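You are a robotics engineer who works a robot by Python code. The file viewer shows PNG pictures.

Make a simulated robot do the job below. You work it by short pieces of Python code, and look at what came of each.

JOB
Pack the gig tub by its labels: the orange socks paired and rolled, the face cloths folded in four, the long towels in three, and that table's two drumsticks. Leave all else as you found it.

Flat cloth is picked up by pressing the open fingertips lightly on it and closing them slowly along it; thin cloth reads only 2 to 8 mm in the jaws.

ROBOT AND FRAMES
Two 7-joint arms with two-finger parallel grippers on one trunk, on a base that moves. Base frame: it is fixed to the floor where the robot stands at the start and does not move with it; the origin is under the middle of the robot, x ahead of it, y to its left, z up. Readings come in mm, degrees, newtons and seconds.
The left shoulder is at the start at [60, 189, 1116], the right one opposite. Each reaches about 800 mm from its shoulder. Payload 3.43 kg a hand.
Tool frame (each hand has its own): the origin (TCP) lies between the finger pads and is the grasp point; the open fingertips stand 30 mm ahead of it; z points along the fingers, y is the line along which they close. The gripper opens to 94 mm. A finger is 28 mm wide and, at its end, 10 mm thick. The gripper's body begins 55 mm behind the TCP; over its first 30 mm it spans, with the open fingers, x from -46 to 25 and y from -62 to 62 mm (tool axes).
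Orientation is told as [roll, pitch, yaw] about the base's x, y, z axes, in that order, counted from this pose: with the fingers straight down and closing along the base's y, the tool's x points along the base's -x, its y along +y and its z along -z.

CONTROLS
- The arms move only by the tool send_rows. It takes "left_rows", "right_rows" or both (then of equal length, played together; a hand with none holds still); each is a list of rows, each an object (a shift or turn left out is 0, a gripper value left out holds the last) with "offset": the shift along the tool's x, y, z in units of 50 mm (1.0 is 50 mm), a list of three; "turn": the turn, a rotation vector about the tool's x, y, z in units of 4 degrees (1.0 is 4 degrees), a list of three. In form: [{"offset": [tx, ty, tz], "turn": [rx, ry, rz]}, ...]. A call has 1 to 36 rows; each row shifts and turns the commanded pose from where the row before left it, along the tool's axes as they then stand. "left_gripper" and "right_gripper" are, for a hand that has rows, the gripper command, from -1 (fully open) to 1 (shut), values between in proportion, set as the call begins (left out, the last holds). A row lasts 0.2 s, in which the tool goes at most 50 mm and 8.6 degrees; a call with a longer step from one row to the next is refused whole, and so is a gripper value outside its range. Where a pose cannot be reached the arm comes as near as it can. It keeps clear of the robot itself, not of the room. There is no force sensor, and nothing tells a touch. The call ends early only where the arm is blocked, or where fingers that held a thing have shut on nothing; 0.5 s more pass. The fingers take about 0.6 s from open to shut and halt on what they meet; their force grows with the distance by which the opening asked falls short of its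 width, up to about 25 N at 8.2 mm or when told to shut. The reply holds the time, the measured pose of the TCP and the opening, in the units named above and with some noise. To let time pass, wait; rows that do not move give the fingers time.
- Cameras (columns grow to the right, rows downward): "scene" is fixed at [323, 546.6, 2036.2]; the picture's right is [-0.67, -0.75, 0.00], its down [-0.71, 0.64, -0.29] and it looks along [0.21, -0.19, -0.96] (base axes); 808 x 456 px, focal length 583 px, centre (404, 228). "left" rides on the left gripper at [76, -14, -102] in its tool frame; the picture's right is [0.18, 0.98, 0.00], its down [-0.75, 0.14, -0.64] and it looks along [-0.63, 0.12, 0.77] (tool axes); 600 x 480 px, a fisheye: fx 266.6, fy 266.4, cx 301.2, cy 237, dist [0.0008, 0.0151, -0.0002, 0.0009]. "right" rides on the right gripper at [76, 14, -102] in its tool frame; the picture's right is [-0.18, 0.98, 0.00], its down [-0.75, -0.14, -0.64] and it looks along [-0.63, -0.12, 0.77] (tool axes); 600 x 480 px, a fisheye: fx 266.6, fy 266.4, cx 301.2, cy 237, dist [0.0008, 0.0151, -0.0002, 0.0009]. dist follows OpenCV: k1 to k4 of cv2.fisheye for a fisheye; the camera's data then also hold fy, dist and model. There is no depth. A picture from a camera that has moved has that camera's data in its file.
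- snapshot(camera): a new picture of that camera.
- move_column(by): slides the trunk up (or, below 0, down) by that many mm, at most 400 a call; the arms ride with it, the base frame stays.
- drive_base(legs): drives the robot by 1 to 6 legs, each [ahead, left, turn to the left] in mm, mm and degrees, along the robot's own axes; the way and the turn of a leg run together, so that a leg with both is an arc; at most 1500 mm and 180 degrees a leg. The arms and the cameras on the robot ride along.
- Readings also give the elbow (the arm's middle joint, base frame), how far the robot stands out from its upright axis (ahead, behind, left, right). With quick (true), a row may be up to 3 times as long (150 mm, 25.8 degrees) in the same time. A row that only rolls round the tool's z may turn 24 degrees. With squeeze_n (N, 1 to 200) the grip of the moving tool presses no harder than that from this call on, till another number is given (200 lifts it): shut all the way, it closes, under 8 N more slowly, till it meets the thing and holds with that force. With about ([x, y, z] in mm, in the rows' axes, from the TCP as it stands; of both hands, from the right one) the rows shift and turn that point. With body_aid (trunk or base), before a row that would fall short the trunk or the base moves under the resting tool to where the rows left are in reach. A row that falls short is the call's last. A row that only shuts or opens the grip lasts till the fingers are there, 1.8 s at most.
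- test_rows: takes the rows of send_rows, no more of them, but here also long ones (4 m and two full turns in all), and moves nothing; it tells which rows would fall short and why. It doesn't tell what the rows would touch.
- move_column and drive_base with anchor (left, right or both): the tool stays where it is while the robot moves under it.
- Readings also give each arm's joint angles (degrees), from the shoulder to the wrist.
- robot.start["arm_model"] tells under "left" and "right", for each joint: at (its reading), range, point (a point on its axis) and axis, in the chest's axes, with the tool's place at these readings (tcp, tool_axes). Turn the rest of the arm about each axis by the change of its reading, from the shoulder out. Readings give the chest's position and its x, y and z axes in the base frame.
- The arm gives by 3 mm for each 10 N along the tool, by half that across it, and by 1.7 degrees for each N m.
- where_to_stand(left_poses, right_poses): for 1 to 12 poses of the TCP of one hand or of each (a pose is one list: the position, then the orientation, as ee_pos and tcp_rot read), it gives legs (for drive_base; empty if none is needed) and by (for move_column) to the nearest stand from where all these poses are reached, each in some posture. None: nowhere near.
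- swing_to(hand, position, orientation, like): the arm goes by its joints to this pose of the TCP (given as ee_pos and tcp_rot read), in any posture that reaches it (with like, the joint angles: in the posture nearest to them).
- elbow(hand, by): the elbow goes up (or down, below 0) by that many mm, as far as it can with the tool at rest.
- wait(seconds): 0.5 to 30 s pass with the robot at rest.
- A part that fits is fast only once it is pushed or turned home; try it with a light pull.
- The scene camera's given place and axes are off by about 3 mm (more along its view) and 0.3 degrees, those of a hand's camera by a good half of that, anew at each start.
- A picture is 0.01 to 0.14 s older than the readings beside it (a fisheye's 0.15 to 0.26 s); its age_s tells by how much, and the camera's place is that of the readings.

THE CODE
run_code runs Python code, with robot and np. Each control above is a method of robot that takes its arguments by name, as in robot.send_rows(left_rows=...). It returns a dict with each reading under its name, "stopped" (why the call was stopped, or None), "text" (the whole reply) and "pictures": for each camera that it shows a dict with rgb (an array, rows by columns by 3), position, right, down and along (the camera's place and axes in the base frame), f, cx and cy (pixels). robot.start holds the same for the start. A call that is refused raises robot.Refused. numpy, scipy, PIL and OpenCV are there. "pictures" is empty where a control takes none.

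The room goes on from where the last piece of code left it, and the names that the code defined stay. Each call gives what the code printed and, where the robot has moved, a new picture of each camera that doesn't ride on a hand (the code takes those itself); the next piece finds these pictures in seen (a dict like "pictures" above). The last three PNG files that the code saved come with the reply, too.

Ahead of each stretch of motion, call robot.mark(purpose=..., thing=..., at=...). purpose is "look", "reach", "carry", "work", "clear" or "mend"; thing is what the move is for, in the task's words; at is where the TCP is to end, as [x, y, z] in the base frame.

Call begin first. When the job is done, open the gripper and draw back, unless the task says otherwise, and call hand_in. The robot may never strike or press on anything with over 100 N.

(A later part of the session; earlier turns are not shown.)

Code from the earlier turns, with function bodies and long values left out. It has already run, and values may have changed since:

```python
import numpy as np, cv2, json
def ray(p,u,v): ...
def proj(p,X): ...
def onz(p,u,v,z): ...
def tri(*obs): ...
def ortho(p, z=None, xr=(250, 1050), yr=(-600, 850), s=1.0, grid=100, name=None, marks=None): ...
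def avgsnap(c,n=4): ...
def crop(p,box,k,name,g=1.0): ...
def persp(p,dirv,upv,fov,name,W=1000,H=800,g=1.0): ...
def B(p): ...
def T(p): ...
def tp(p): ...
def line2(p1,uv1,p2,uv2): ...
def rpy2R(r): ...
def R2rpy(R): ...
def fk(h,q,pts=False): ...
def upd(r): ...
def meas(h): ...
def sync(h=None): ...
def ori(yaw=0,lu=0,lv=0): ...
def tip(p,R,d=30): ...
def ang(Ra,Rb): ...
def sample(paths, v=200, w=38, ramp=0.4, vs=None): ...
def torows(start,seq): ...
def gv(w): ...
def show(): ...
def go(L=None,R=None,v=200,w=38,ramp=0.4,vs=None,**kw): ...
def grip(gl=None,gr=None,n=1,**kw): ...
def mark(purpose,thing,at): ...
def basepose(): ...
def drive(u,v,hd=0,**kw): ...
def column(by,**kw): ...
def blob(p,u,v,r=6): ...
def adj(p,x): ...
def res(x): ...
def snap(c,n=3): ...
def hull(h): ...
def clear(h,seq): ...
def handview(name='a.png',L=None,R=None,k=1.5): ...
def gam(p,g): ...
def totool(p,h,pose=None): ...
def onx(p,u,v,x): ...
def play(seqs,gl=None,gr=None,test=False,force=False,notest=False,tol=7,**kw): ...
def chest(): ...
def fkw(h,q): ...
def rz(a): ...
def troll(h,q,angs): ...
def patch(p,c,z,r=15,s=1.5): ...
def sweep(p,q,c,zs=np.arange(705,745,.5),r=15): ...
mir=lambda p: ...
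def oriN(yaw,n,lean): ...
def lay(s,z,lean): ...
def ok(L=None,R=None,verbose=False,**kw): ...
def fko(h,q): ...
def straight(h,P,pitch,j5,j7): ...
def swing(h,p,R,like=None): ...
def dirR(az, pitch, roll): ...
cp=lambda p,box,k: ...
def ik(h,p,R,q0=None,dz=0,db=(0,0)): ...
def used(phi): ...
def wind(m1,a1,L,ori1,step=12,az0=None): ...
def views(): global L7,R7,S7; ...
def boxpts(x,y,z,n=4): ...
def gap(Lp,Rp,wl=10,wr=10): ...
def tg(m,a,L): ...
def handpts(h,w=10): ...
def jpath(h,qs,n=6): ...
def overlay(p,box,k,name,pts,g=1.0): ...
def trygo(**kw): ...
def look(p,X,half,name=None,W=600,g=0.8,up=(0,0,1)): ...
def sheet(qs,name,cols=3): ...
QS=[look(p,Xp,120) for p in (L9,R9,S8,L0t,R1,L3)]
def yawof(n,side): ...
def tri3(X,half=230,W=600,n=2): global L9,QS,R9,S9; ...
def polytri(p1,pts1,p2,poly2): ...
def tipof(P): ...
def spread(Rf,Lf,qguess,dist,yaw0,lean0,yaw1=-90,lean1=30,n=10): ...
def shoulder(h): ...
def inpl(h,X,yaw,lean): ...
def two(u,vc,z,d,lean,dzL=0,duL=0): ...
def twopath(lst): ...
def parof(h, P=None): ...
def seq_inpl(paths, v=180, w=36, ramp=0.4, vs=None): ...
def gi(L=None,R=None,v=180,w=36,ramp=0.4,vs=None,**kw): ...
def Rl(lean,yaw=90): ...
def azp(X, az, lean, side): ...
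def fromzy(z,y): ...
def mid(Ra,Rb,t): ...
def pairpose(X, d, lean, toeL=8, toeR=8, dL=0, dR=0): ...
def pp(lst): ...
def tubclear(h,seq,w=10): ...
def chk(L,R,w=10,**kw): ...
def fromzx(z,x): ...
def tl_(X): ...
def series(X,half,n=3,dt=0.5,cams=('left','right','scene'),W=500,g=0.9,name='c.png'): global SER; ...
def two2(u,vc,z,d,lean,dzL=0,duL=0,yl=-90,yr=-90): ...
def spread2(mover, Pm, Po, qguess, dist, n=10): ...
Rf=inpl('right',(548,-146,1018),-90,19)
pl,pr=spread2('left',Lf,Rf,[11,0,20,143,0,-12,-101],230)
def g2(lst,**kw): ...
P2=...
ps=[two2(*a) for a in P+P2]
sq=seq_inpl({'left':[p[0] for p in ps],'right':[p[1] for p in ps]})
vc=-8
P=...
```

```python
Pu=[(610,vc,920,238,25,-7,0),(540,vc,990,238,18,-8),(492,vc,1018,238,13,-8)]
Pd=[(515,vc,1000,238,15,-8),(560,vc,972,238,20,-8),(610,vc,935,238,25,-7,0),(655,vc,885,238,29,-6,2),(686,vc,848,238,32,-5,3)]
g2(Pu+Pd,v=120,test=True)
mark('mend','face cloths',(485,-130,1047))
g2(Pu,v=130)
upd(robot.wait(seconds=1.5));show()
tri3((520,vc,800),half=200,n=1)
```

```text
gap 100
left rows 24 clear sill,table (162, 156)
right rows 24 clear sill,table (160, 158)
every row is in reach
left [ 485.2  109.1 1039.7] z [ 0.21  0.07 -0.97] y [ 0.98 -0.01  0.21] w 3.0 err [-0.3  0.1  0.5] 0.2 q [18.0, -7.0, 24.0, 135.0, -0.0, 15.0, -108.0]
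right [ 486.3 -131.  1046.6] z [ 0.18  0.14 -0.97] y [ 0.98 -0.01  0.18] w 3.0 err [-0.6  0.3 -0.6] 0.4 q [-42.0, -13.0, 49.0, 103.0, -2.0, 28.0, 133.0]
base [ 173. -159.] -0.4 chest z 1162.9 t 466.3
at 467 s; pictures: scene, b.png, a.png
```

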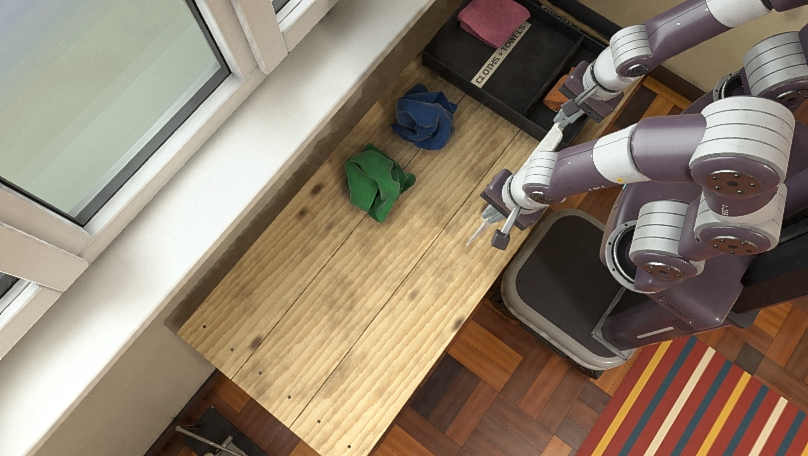

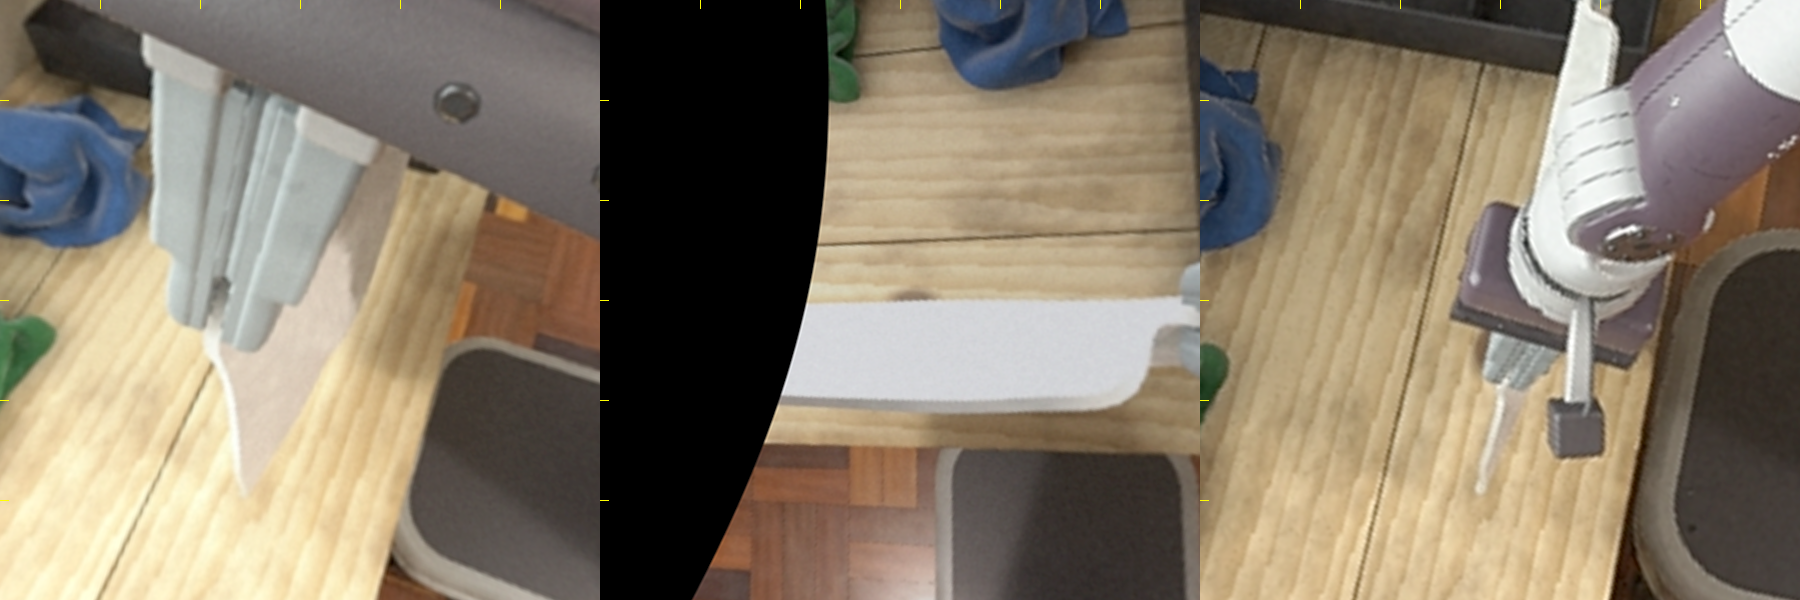

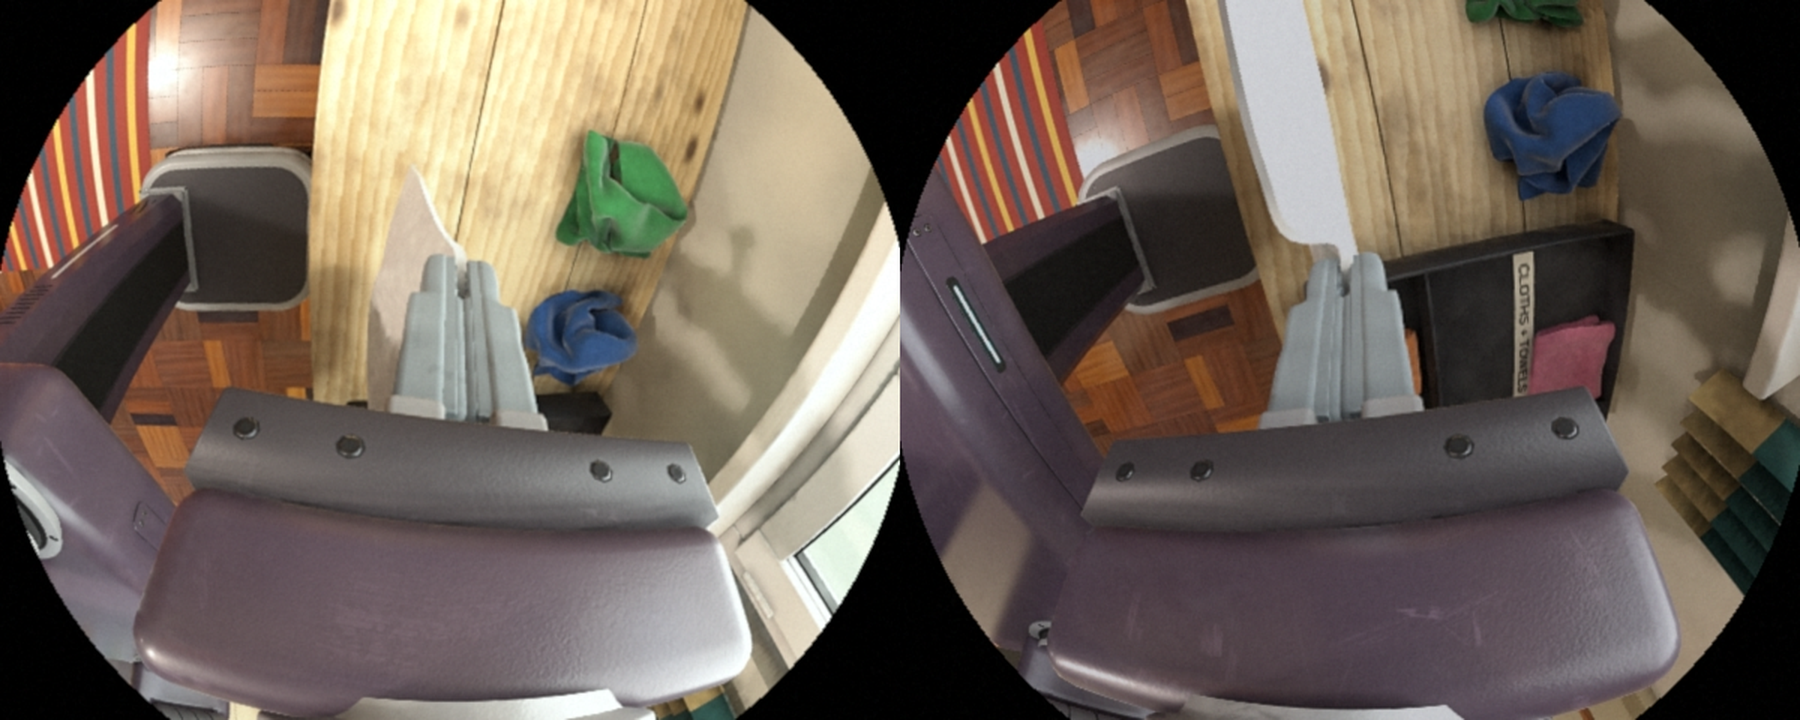

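```python
Pd=[(510,vc,1000,238,15,-8),(552,vc,978,238,20,-8),(602,vc,938,238,25,-7,0),(652,vc,886,238,29,-6,2),(686,vc,847,238,32,-5,3)]
mark('work','face cloths',(670,-127,872))
g2(Pd,vs=[70,90,110,110,110])
upd(robot.wait(seconds=0.5));show()
tri3((610,vc,750),half=200,n=2)
```

```text
left [673.4 108.3 867.3] z [ 0.52  0.1  -0.85] y [ 0.86 -0.03  0.52] w 3.0 err [ 0.1  0.2 -0.1] 0.3 q [11.0, 37.0, 35.0, 98.0, 0.0, -22.0, -101.0]
right [ 672.4 -133.7  872.3] z [ 0.48  0.23 -0.85] y [ 0.88 -0.05  0.48] w 3.0 err [ 0.7  0.3 -0.1] 0.3 q [-27.0, 19.0, 80.0, 49.0, -15.0, 1.0, 131.0]
base [ 173. -159.] -0.4 chest z 1160.8 t 471.3
at 471 s; pictures: scene, b.png, a.png
```

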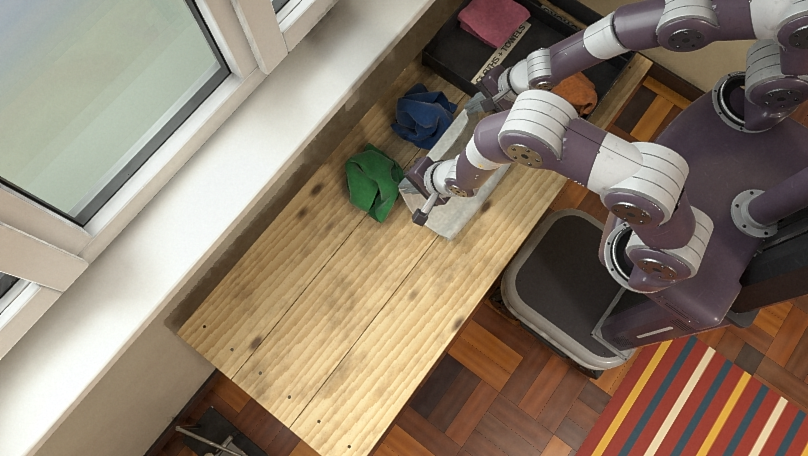

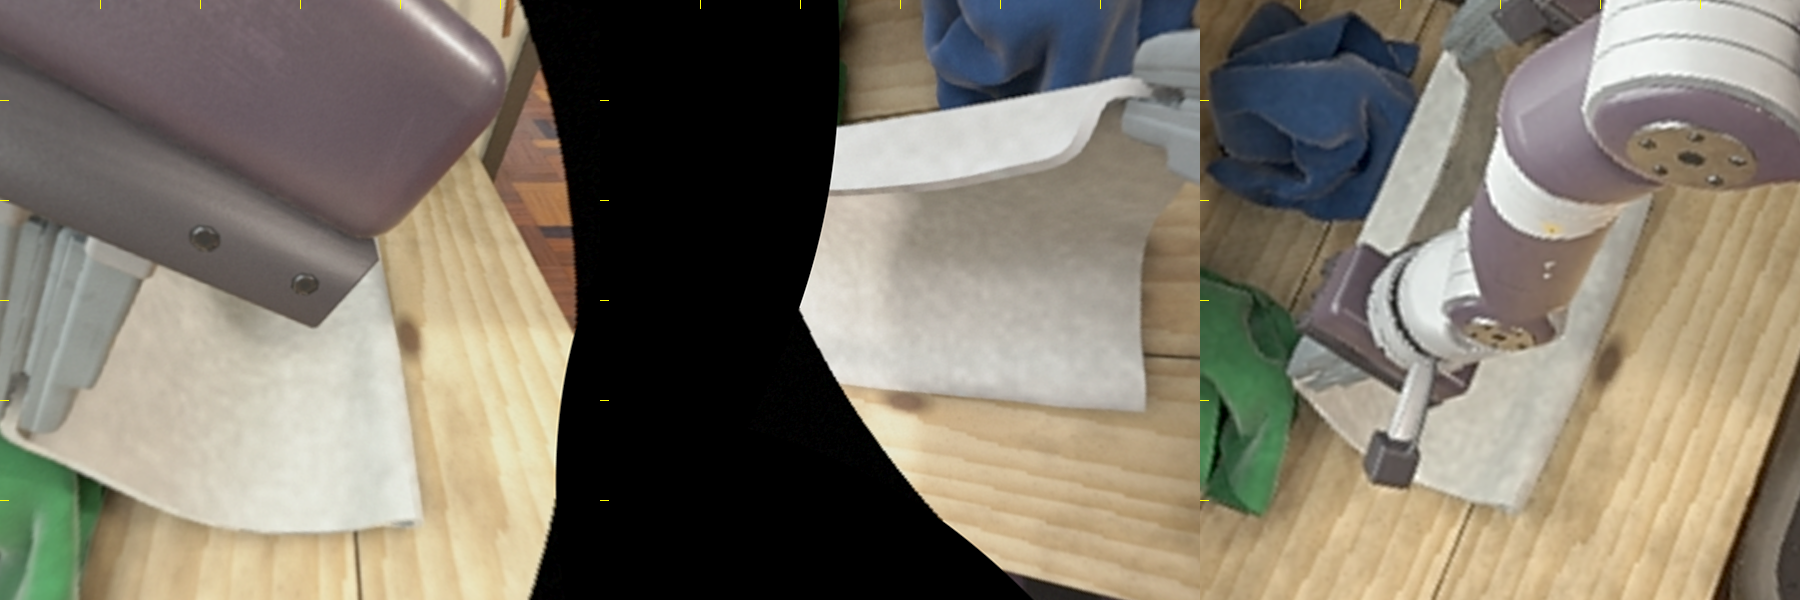

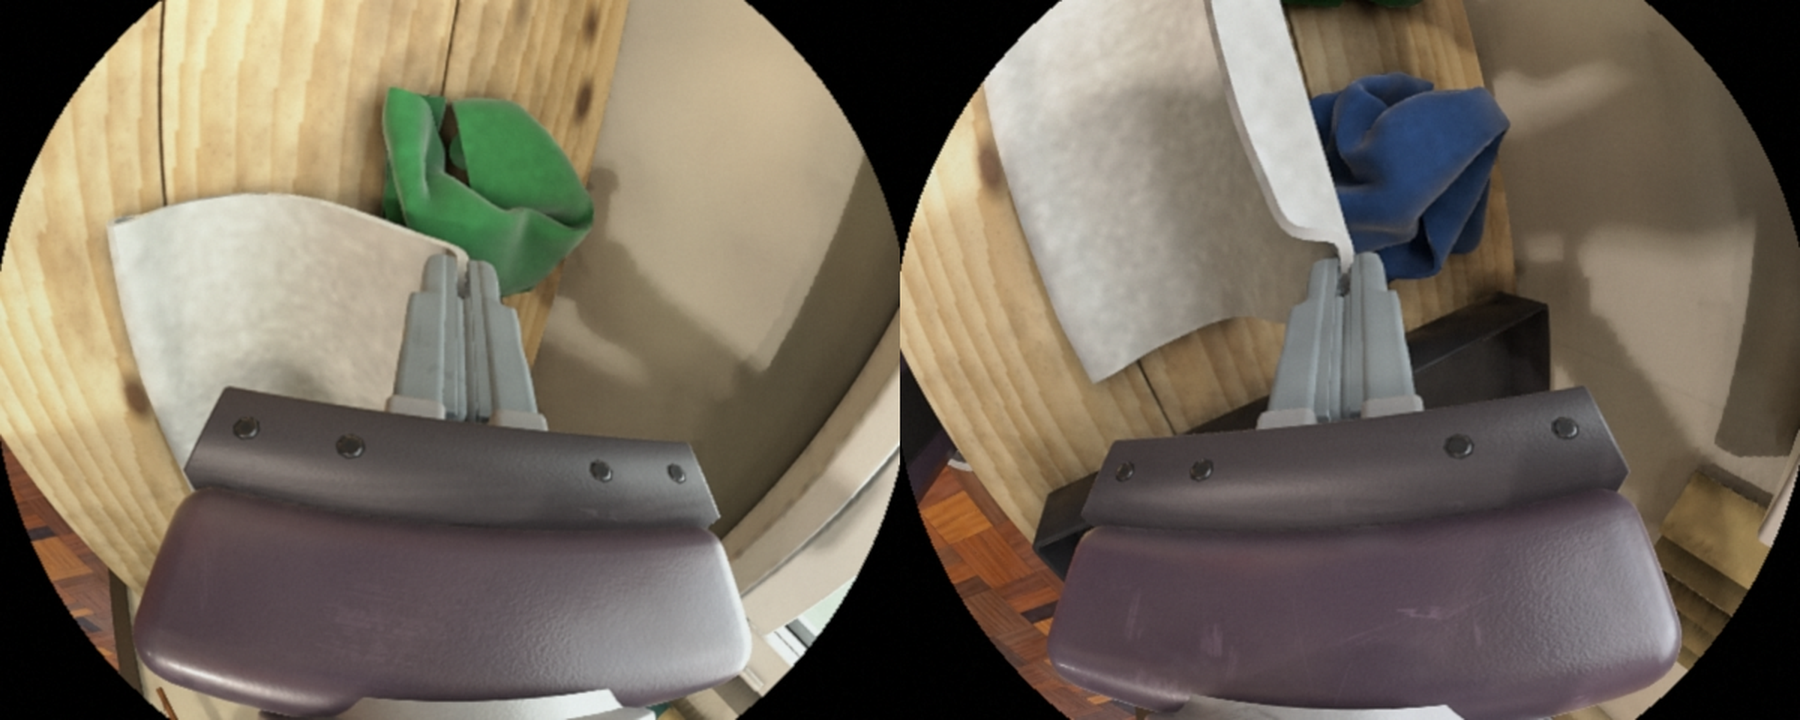

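```python
import inspect
show()
```

```text
left [673.4 108.3 867.3] z [ 0.52  0.1  -0.85] y [ 0.86 -0.03  0.52] w 3.0 err [ 0.1  0.2 -0.1] 0.3 q [11.0, 37.0, 35.0, 98.0, 0.0, -22.0, -101.0]
right [ 672.4 -133.7  872.3] z [ 0.48  0.23 -0.85] y [ 0.88 -0.05  0.48] w 3.0 err [ 0.7  0.3 -0.1] 0.3 q [-27.0, 19.0, 80.0, 49.0, -15.0, 1.0, 131.0]
base [ 173. -159.] -0.4 chest z 1160.8 t 471.3
at 471 s; pictures: none, as the robot has not moved
```

```python
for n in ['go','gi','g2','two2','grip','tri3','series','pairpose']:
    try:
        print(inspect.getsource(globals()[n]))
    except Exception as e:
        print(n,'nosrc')
tri3((610,-8,750),220)
print(QS.__class__, len(QS))
```

```text
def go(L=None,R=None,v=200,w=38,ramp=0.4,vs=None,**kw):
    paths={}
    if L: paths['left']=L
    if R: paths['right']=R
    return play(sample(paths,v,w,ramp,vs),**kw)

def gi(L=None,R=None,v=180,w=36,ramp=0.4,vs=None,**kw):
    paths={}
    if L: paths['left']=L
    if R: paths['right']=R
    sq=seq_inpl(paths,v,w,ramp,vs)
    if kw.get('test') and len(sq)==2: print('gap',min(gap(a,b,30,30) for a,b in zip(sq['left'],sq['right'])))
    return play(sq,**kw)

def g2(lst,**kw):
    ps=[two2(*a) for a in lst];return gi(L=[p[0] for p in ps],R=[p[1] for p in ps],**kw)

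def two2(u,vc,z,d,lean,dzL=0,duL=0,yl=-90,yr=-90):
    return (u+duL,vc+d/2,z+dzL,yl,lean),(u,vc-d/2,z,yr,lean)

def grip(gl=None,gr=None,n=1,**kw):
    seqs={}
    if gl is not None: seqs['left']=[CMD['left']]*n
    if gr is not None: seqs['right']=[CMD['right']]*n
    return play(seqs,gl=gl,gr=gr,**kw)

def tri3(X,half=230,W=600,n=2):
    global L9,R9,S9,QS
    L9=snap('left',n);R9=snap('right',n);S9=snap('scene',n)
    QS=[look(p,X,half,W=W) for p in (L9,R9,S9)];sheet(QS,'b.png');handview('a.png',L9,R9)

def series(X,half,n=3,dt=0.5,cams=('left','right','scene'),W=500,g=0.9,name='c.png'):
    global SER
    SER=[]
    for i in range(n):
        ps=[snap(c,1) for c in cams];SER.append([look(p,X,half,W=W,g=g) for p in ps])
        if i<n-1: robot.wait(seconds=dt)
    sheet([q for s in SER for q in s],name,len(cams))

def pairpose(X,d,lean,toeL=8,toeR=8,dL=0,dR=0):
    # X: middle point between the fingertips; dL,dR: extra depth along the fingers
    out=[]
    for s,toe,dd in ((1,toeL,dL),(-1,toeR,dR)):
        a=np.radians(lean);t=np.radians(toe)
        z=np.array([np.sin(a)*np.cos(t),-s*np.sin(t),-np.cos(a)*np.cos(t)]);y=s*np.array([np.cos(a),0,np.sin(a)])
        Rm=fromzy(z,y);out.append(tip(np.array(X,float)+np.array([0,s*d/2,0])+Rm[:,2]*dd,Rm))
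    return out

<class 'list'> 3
at 471 s; pictures: b.png, a.png
```

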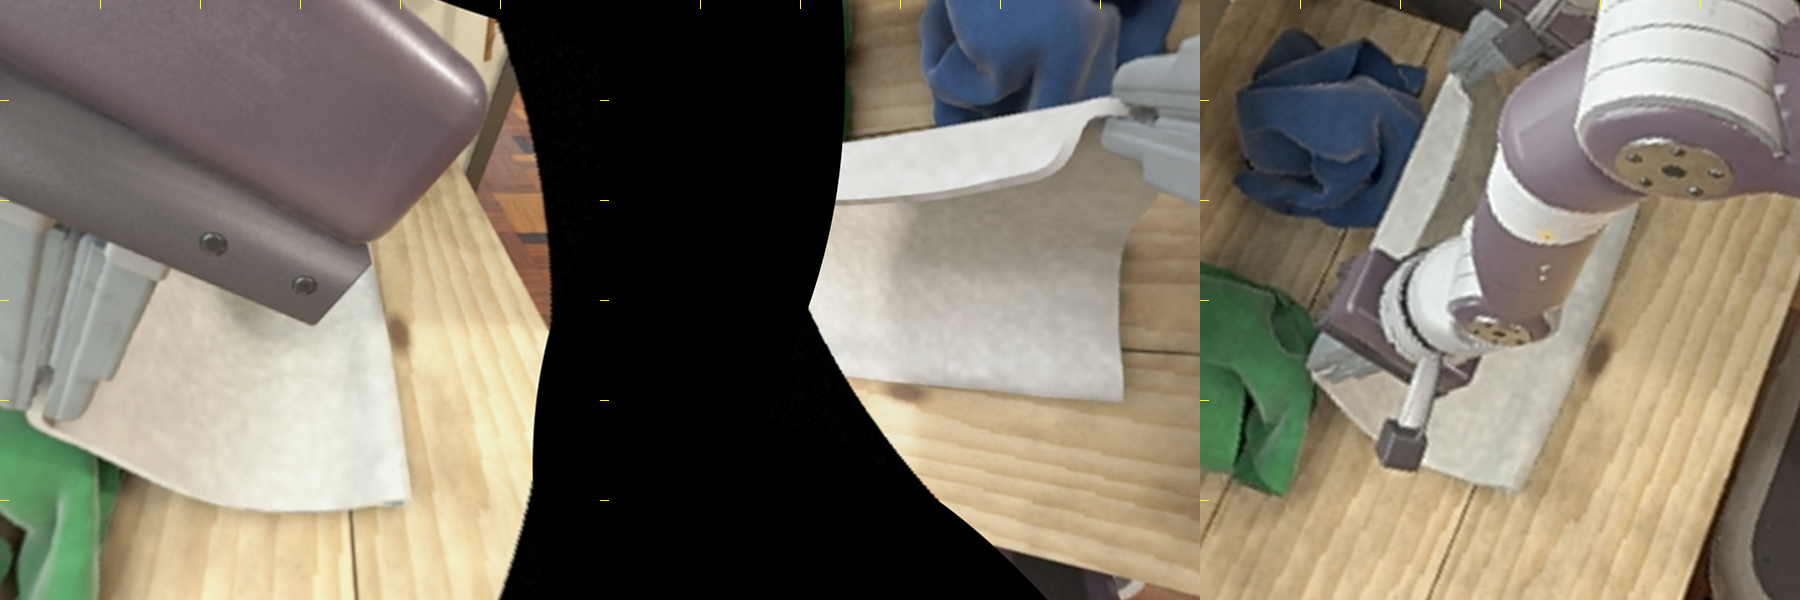

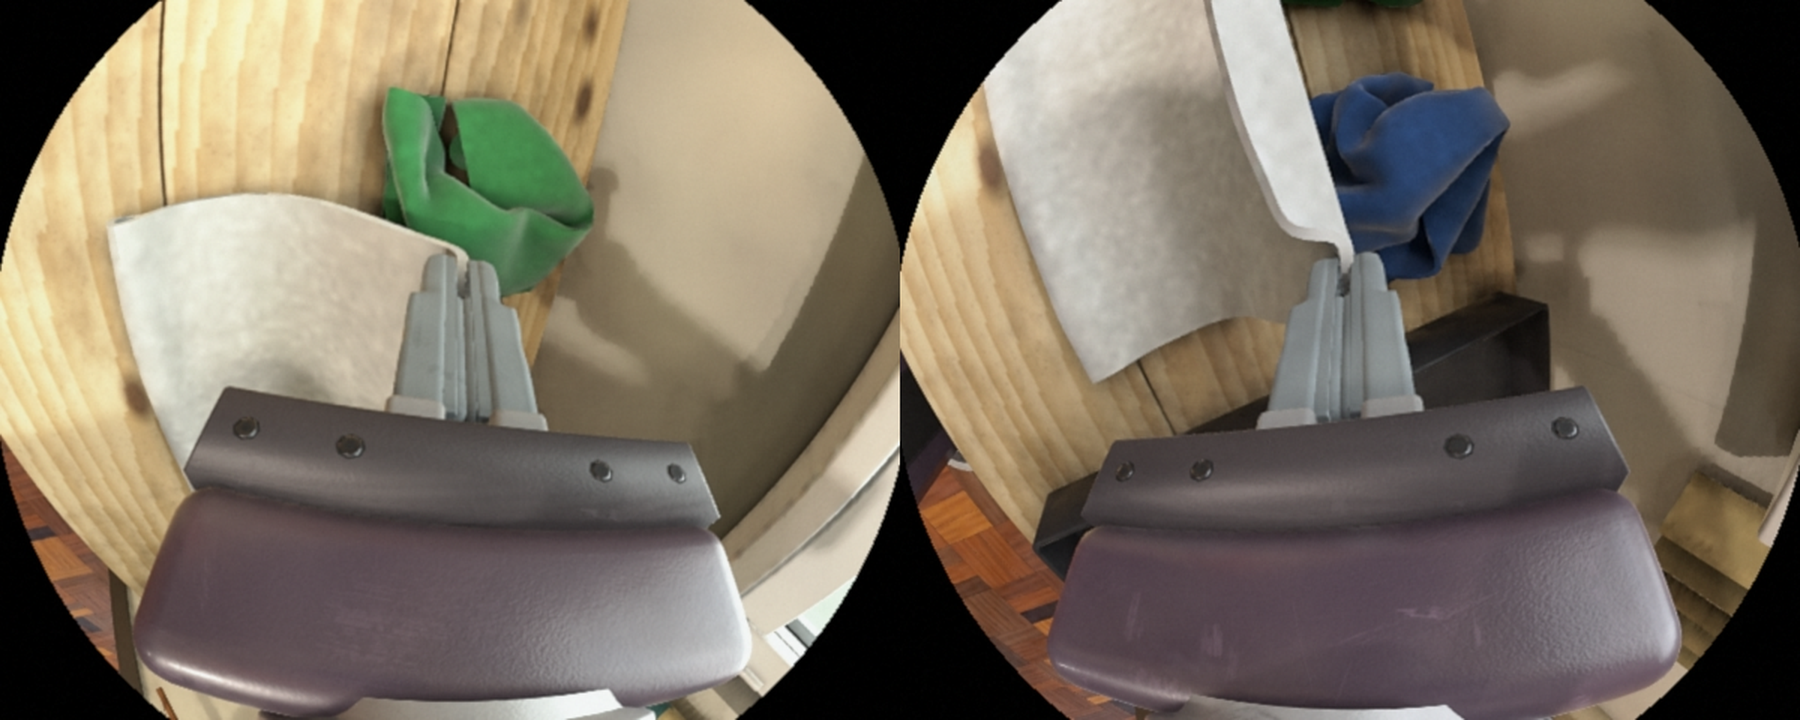

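```python
L9=snap('left',6);R9=snap('right',6);S9=snap('scene',6)
cL=onz(QS[0],410,497,722); cR=onz(QS[1],522,400,722); cS=onz(QS[2],312,492,722)
print(cL,cR,cS, tri((QS[0],410,497),(QS[2],312,492)))
Z=[look(L9,cL,45,W=600),look(R9,cR,45,W=600),look(S9,cS,45,W=600)]
sheet(Z,'c.png')
# side edge polyline in left cam vs scene
pts=polytri(QS[0],[(410,497),(380,507),(300,511),(250,508),(200,496),(150,478),(100,456),(50,430)],QS[2],[(312,492),(270,480),(225,466),(185,440),(150,413),(112,378)])
print(np.linalg.norm(np.diff(pts,axis=0),axis=1).cumsum())
```

```text
[545.64412675 115.80527019 722.        ] [ 542.80377313 -159.48359439  722.        ] [551.25348992 116.8821462  722.        ] (array([549.7, 120.3, 737.1]), [0.7, 0.7])
(410, 497) (array([618.3, 185.2, 997.1]), [0.0, 0.0]) [163. 423.]
(380, 507) (array([572.2, 132. , 769. ]), [0.0, 0.0]) [276. 482.]
(300, 511) (array([607.8, 132. , 760.1]), [0.1, 0.1]) [230. 467.]
(250, 508) (array([620.6, 150.5, 846.5]), [0.0, 0.0]) [196. 447.]
(200, 496) (array([630.7, 151.2, 860.2]), [0.0, 0.0]) [181. 437.]
(150, 478) (array([642.8, 147.9, 861.7]), [0.0, 0.0]) [165. 425.]
(100, 456) (array([ 541.2,  216.9, 1080.4]), [0.0, 0.0]) [264. 478.]
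(50, 430) (array([ 559.9,  202.3, 1023.7]), [0.0, 0.0]) [245. 472.]
[238.71543729 275.41107736 364.69181436 381.72677841 394.35808871
 645.183227   706.6465494 ]
at 471 s; pictures: c.png
```

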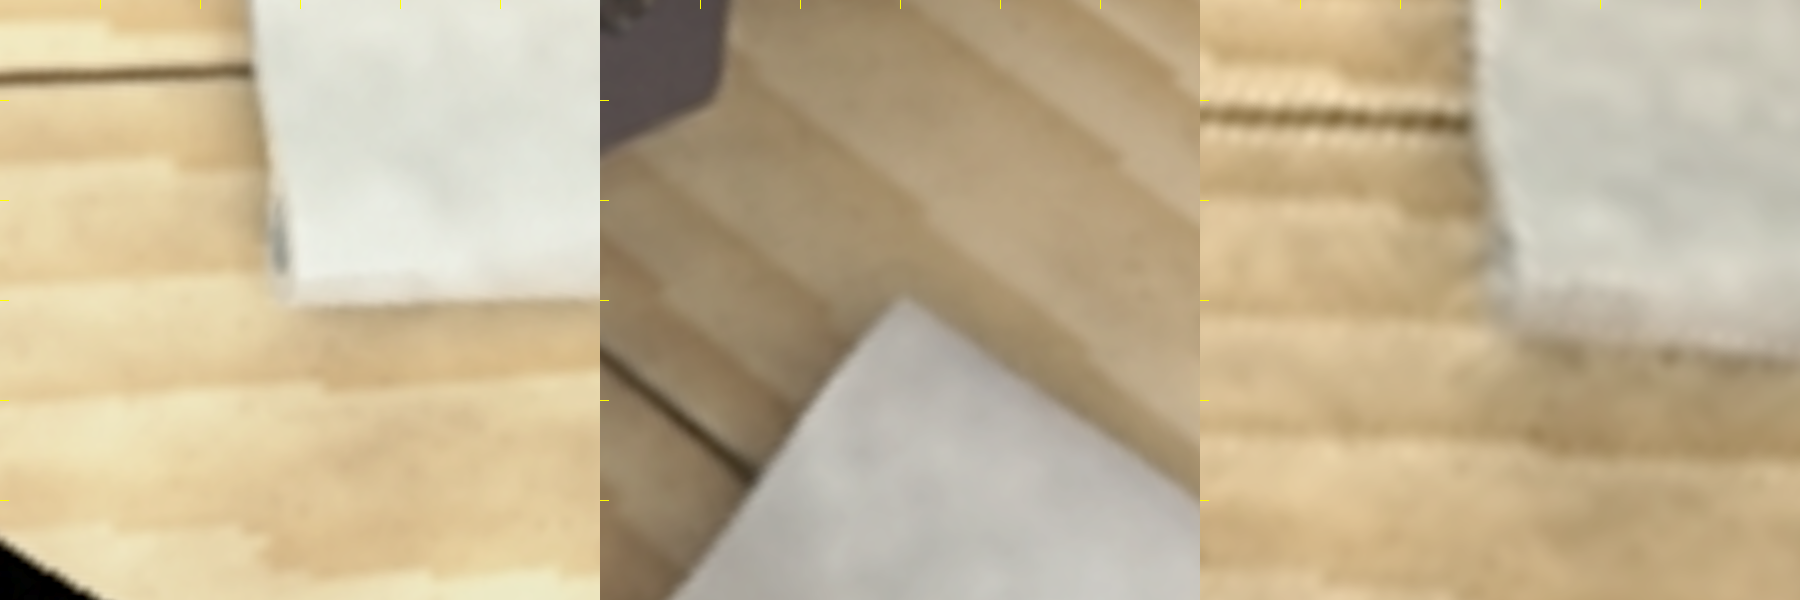

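```python
def onv(p,x,y,v):
    o,d=ray(p,x,y);return o+d*(v-o[1])/d[1]
for vv in (116,120,124):
    P=np.array([onv(QS[0],x,y,vv) for x,y in [(410,497),(380,505),(300,511),(250,508),(200,496),(150,478),(100,456),(50,430),(30,415)]])
    print(vv,P[:,[0,2]].round().tolist(),np.linalg.norm(np.diff(P,axis=0),axis=1).sum().round())
for vv in (-150,-155,-159):
    P=np.array([onv(QS[1],x,y,vv) for x,y in [(522,400),(520,350),(519,300),(521,260),(530,230),(548,200)]])
    print(vv,P[:,[0,2]].round().tolist(),np.linalg.norm(np.diff(P,axis=0),axis=1).sum().round())
print(L9['position'],R9['position'])
from PIL import Image
Image.fromarray(L9['rgb'][100:300,50:350]).resize((1500,1000),Image.LANCZOS).save('c.png')
```

```text
116 [[546.0, 723.0], [560.0, 704.0], [608.0, 686.0], [640.0, 691.0], [666.0, 717.0], [685.0, 750.0], [699.0, 781.0], [707.0, 810.0], [708.0, 824.0]] 259.0
120 [[550.0, 739.0], [563.0, 721.0], [608.0, 704.0], [637.0, 709.0], [662.0, 734.0], [680.0, 764.0], [692.0, 793.0], [700.0, 820.0], [701.0, 833.0]] 242.0
124 [[554.0, 754.0], [566.0, 738.0], [608.0, 723.0], [635.0, 727.0], [658.0, 750.0], [675.0, 778.0], [686.0, 805.0], [693.0, 830.0], [694.0, 842.0]] 224.0
-150 [[554.0, 755.0], [582.0, 746.0], [613.0, 739.0], [638.0, 738.0], [655.0, 753.0], [667.0, 778.0]] 136.0
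-155 [[548.0, 738.0], [579.0, 728.0], [611.0, 720.0], [639.0, 719.0], [657.0, 735.0], [670.0, 762.0]] 147.0
-159 [[543.0, 724.0], [576.0, 713.0], [610.0, 705.0], [639.0, 704.0], [658.0, 720.0], [672.0, 749.0]] 156.0
[607.17521229 174.6197056  955.1       ] [630.6519888  -85.48660144 983.3       ]
at 471 s; pictures: c.png
```

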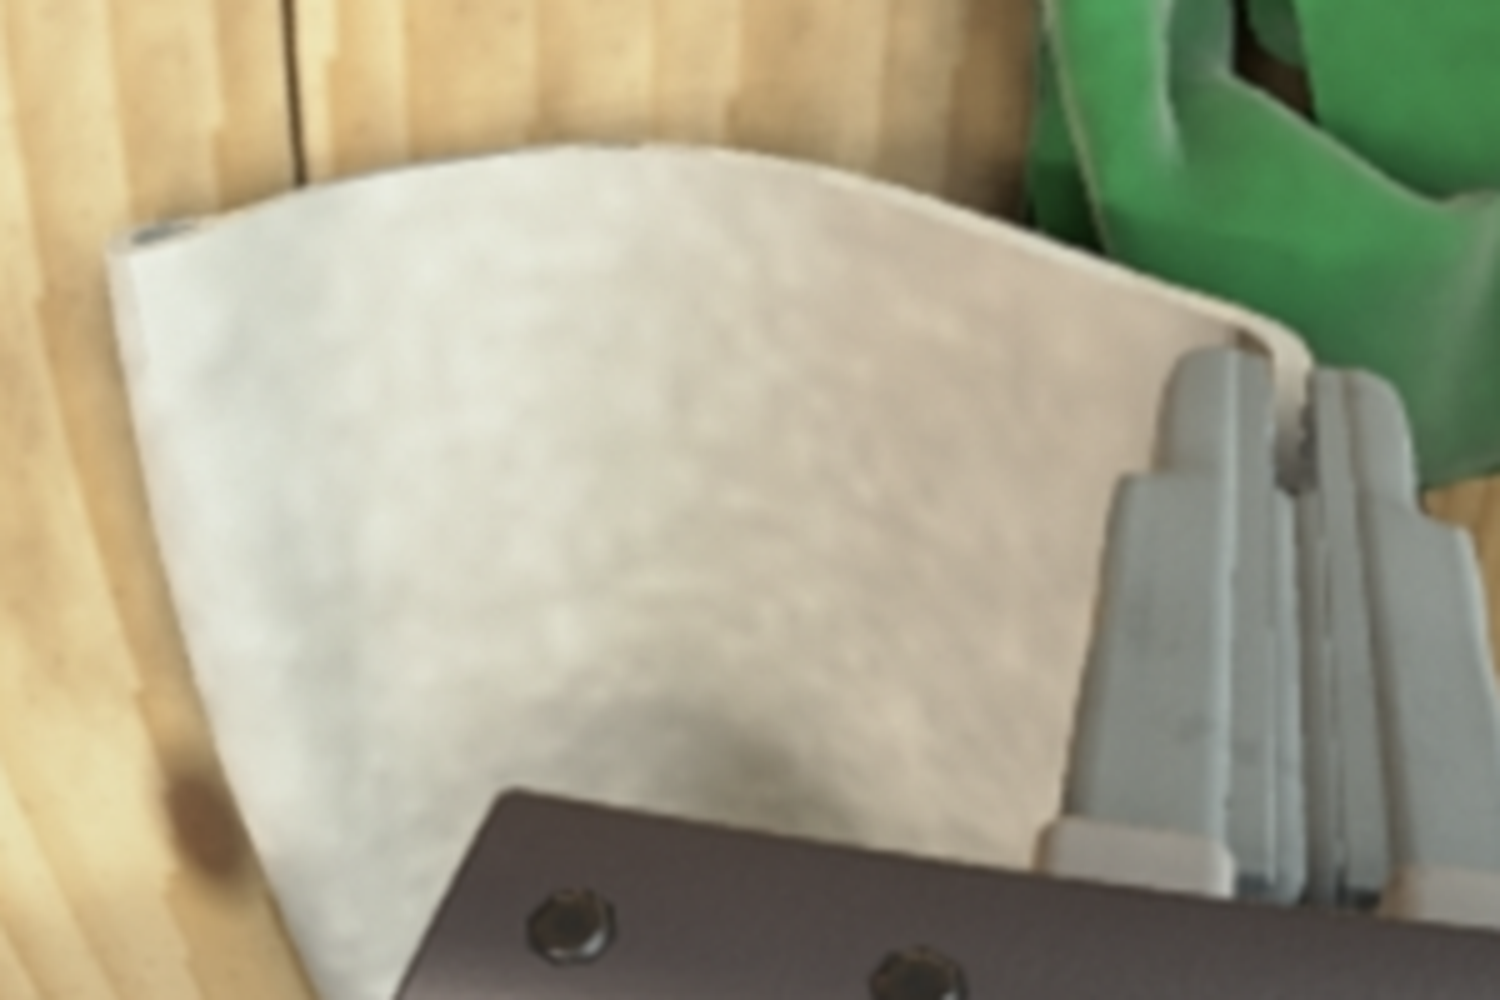

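```python
vc=-8
print(parof('left').round(1),parof('right').round(1))
pl=[(708,vc,886,238,32,-5,3)]
r=g2(pl,v=70,test=True)
print(r if not isinstance(r,dict) else r.get('text','')[:300])
```

```text
[689. 111. 842. -90.  32.] [ 686. -127.  847.  -90.   32.]
gap 109
left rows 6 clear sill,table (133, 158)
right rows 6 clear sill,table (130, 159)
every row is in reach
every row is in reach
at 471 s; pictures: scene
```

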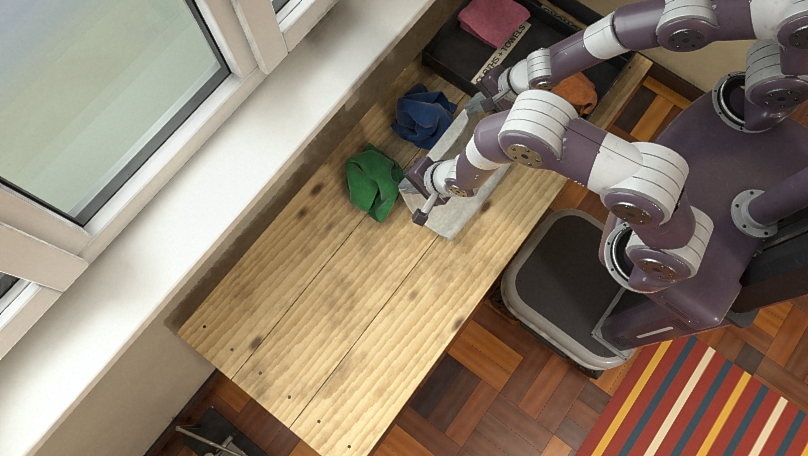

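```python
mark('mend','face cloths',(695,vc,910))
g2(pl,v=70)
show()
tri3((600,vc,740),200,n=3)
cL=np.array([562,119,724.]);cR=np.array([558,-157,724.])
Z=[look(L9,cL,50,W=600),look(R9,cR,50,W=600),look(S9,cL,50,W=600)]
sheet(Z,'c.png')
```

```text
left [695.4 108.4 905.7] z [ 0.52  0.09 -0.85] y [ 0.85 -0.02  0.52] w 3.0 err [ 0.1  0.1 -0.7] 0.3 q [10.0, 33.0, 32.0, 98.0, -0.0, -15.0, -100.0]
right [ 693.9 -132.9  910.9] z [ 0.48  0.22 -0.85] y [ 0.88 -0.06  0.48] w 3.0 err [ 0.3  0.8 -0.5] 0.1 q [-26.0, 20.0, 65.0, 60.0, -9.0, 3.0, 124.0]
base [ 173. -159.] -0.4 chest z 1160.8 t 472.7
at 473 s; pictures: scene, b.png, a.png, c.png
```

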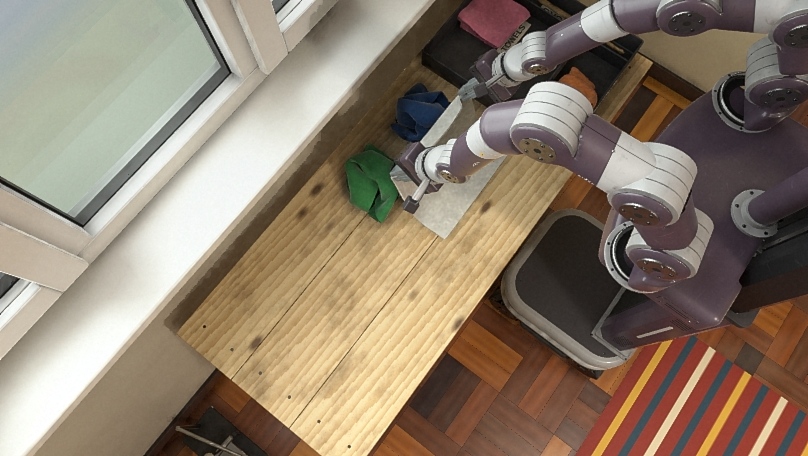

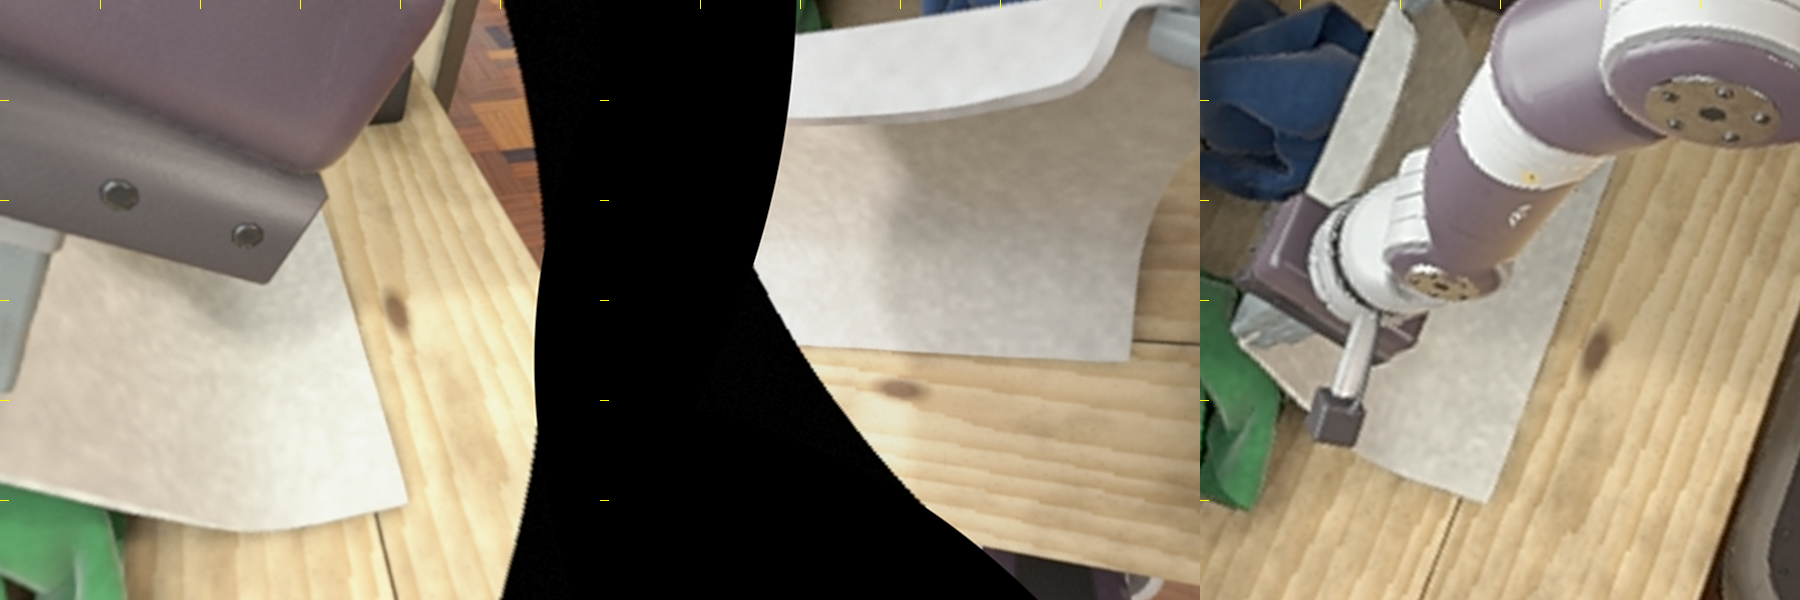

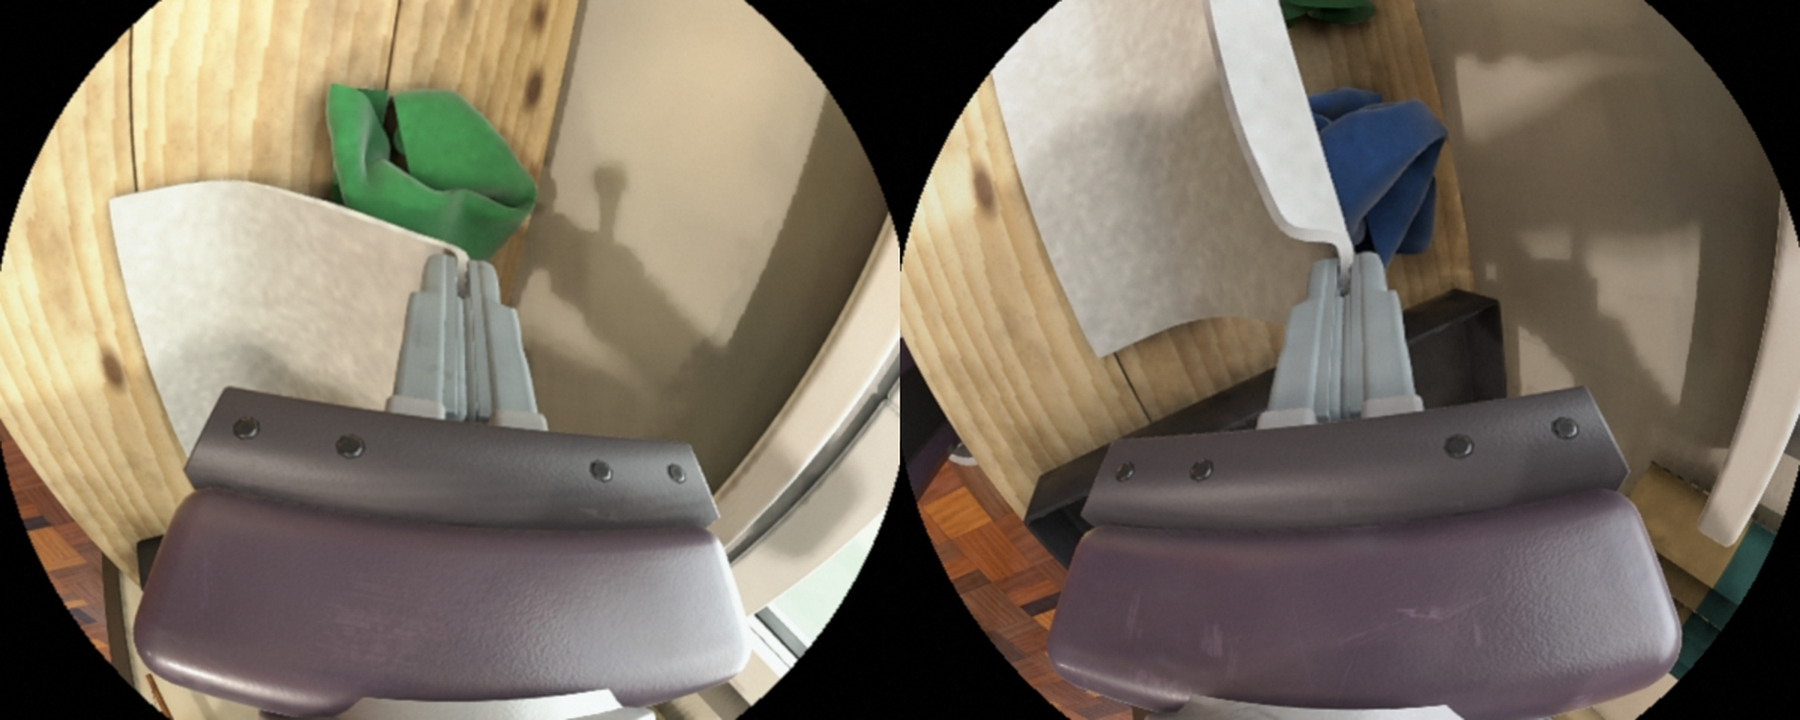

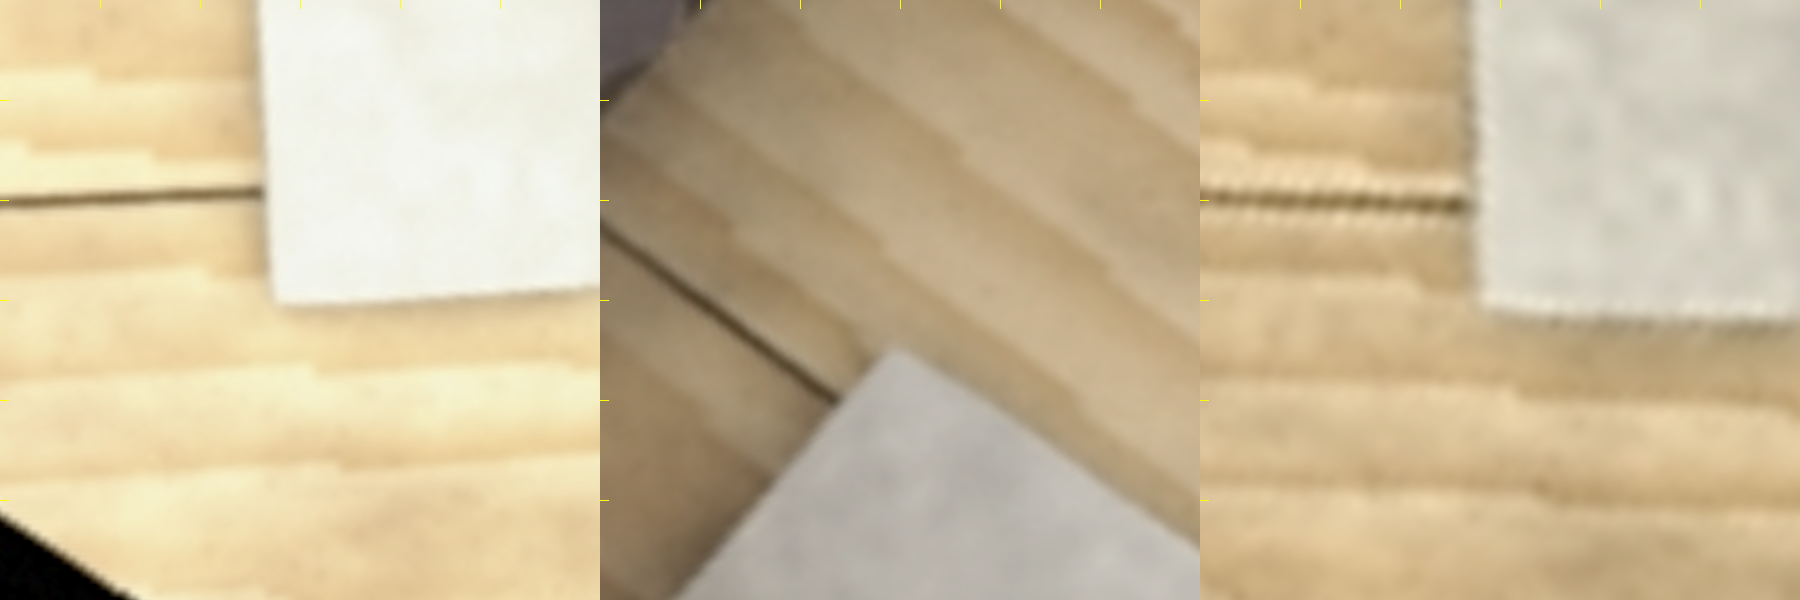

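```python
print(onz(Z[0],275,303,722).round(),onz(Z[1],298,348,722).round(),onz(Z[2],280,308,722).round())
pl=[(676,-9,838,240,34,-4,3),(629,-10,792,242,37,-2,4),(594,-11,748,244,39,0,5),(584,-11,736,244,39,0,5)]
r=g2(pl,vs=[110,110,90,40],test=True)
if 'every row is in reach' in str(r):
    mark('work','face cloths',(568,-11,760))
    g2(pl,vs=[110,110,90,40])
    show()
    tri3((630,-12,730),200,n=3)
    cL=np.array([575,112,728.]);cR=np.array([575,-140,728.])
    Z=[look(L9,cL,60,W=600),look(R9,cR,60,W=600),look(S9,cL,60,W=600)]
    sheet(Z,'c.png')
```

```text
[561. 123. 722.] [ 564. -152.  722.] [561. 122. 722.]
gap 109
left rows 13 clear sill,table (136, 35)
right rows 13 clear sill,table (134, 32)
every row is in reach
left [570.7 107.  759.7] z [ 0.61  0.14 -0.78] y [ 0.79 -0.05  0.61] w 3.0 err [0.  0.2 0.4] 0.5 q [14.0, 52.0, 51.0, 96.0, -1.0, -58.0, -103.0]
right [ 568.6 -142.1  759.3] z [ 0.54  0.33 -0.77] y [ 0.83 -0.1   0.54] w 3.0 err [ 0.7  0.7 -0. ] 0.3 q [-33.0, 34.0, 83.0, 60.0, 1.0, -36.0, 121.0]
base [ 173. -159.] -0.4 chest z 1158.9 t 476.5
at 476 s; pictures: scene, b.png, a.png, c.png
```

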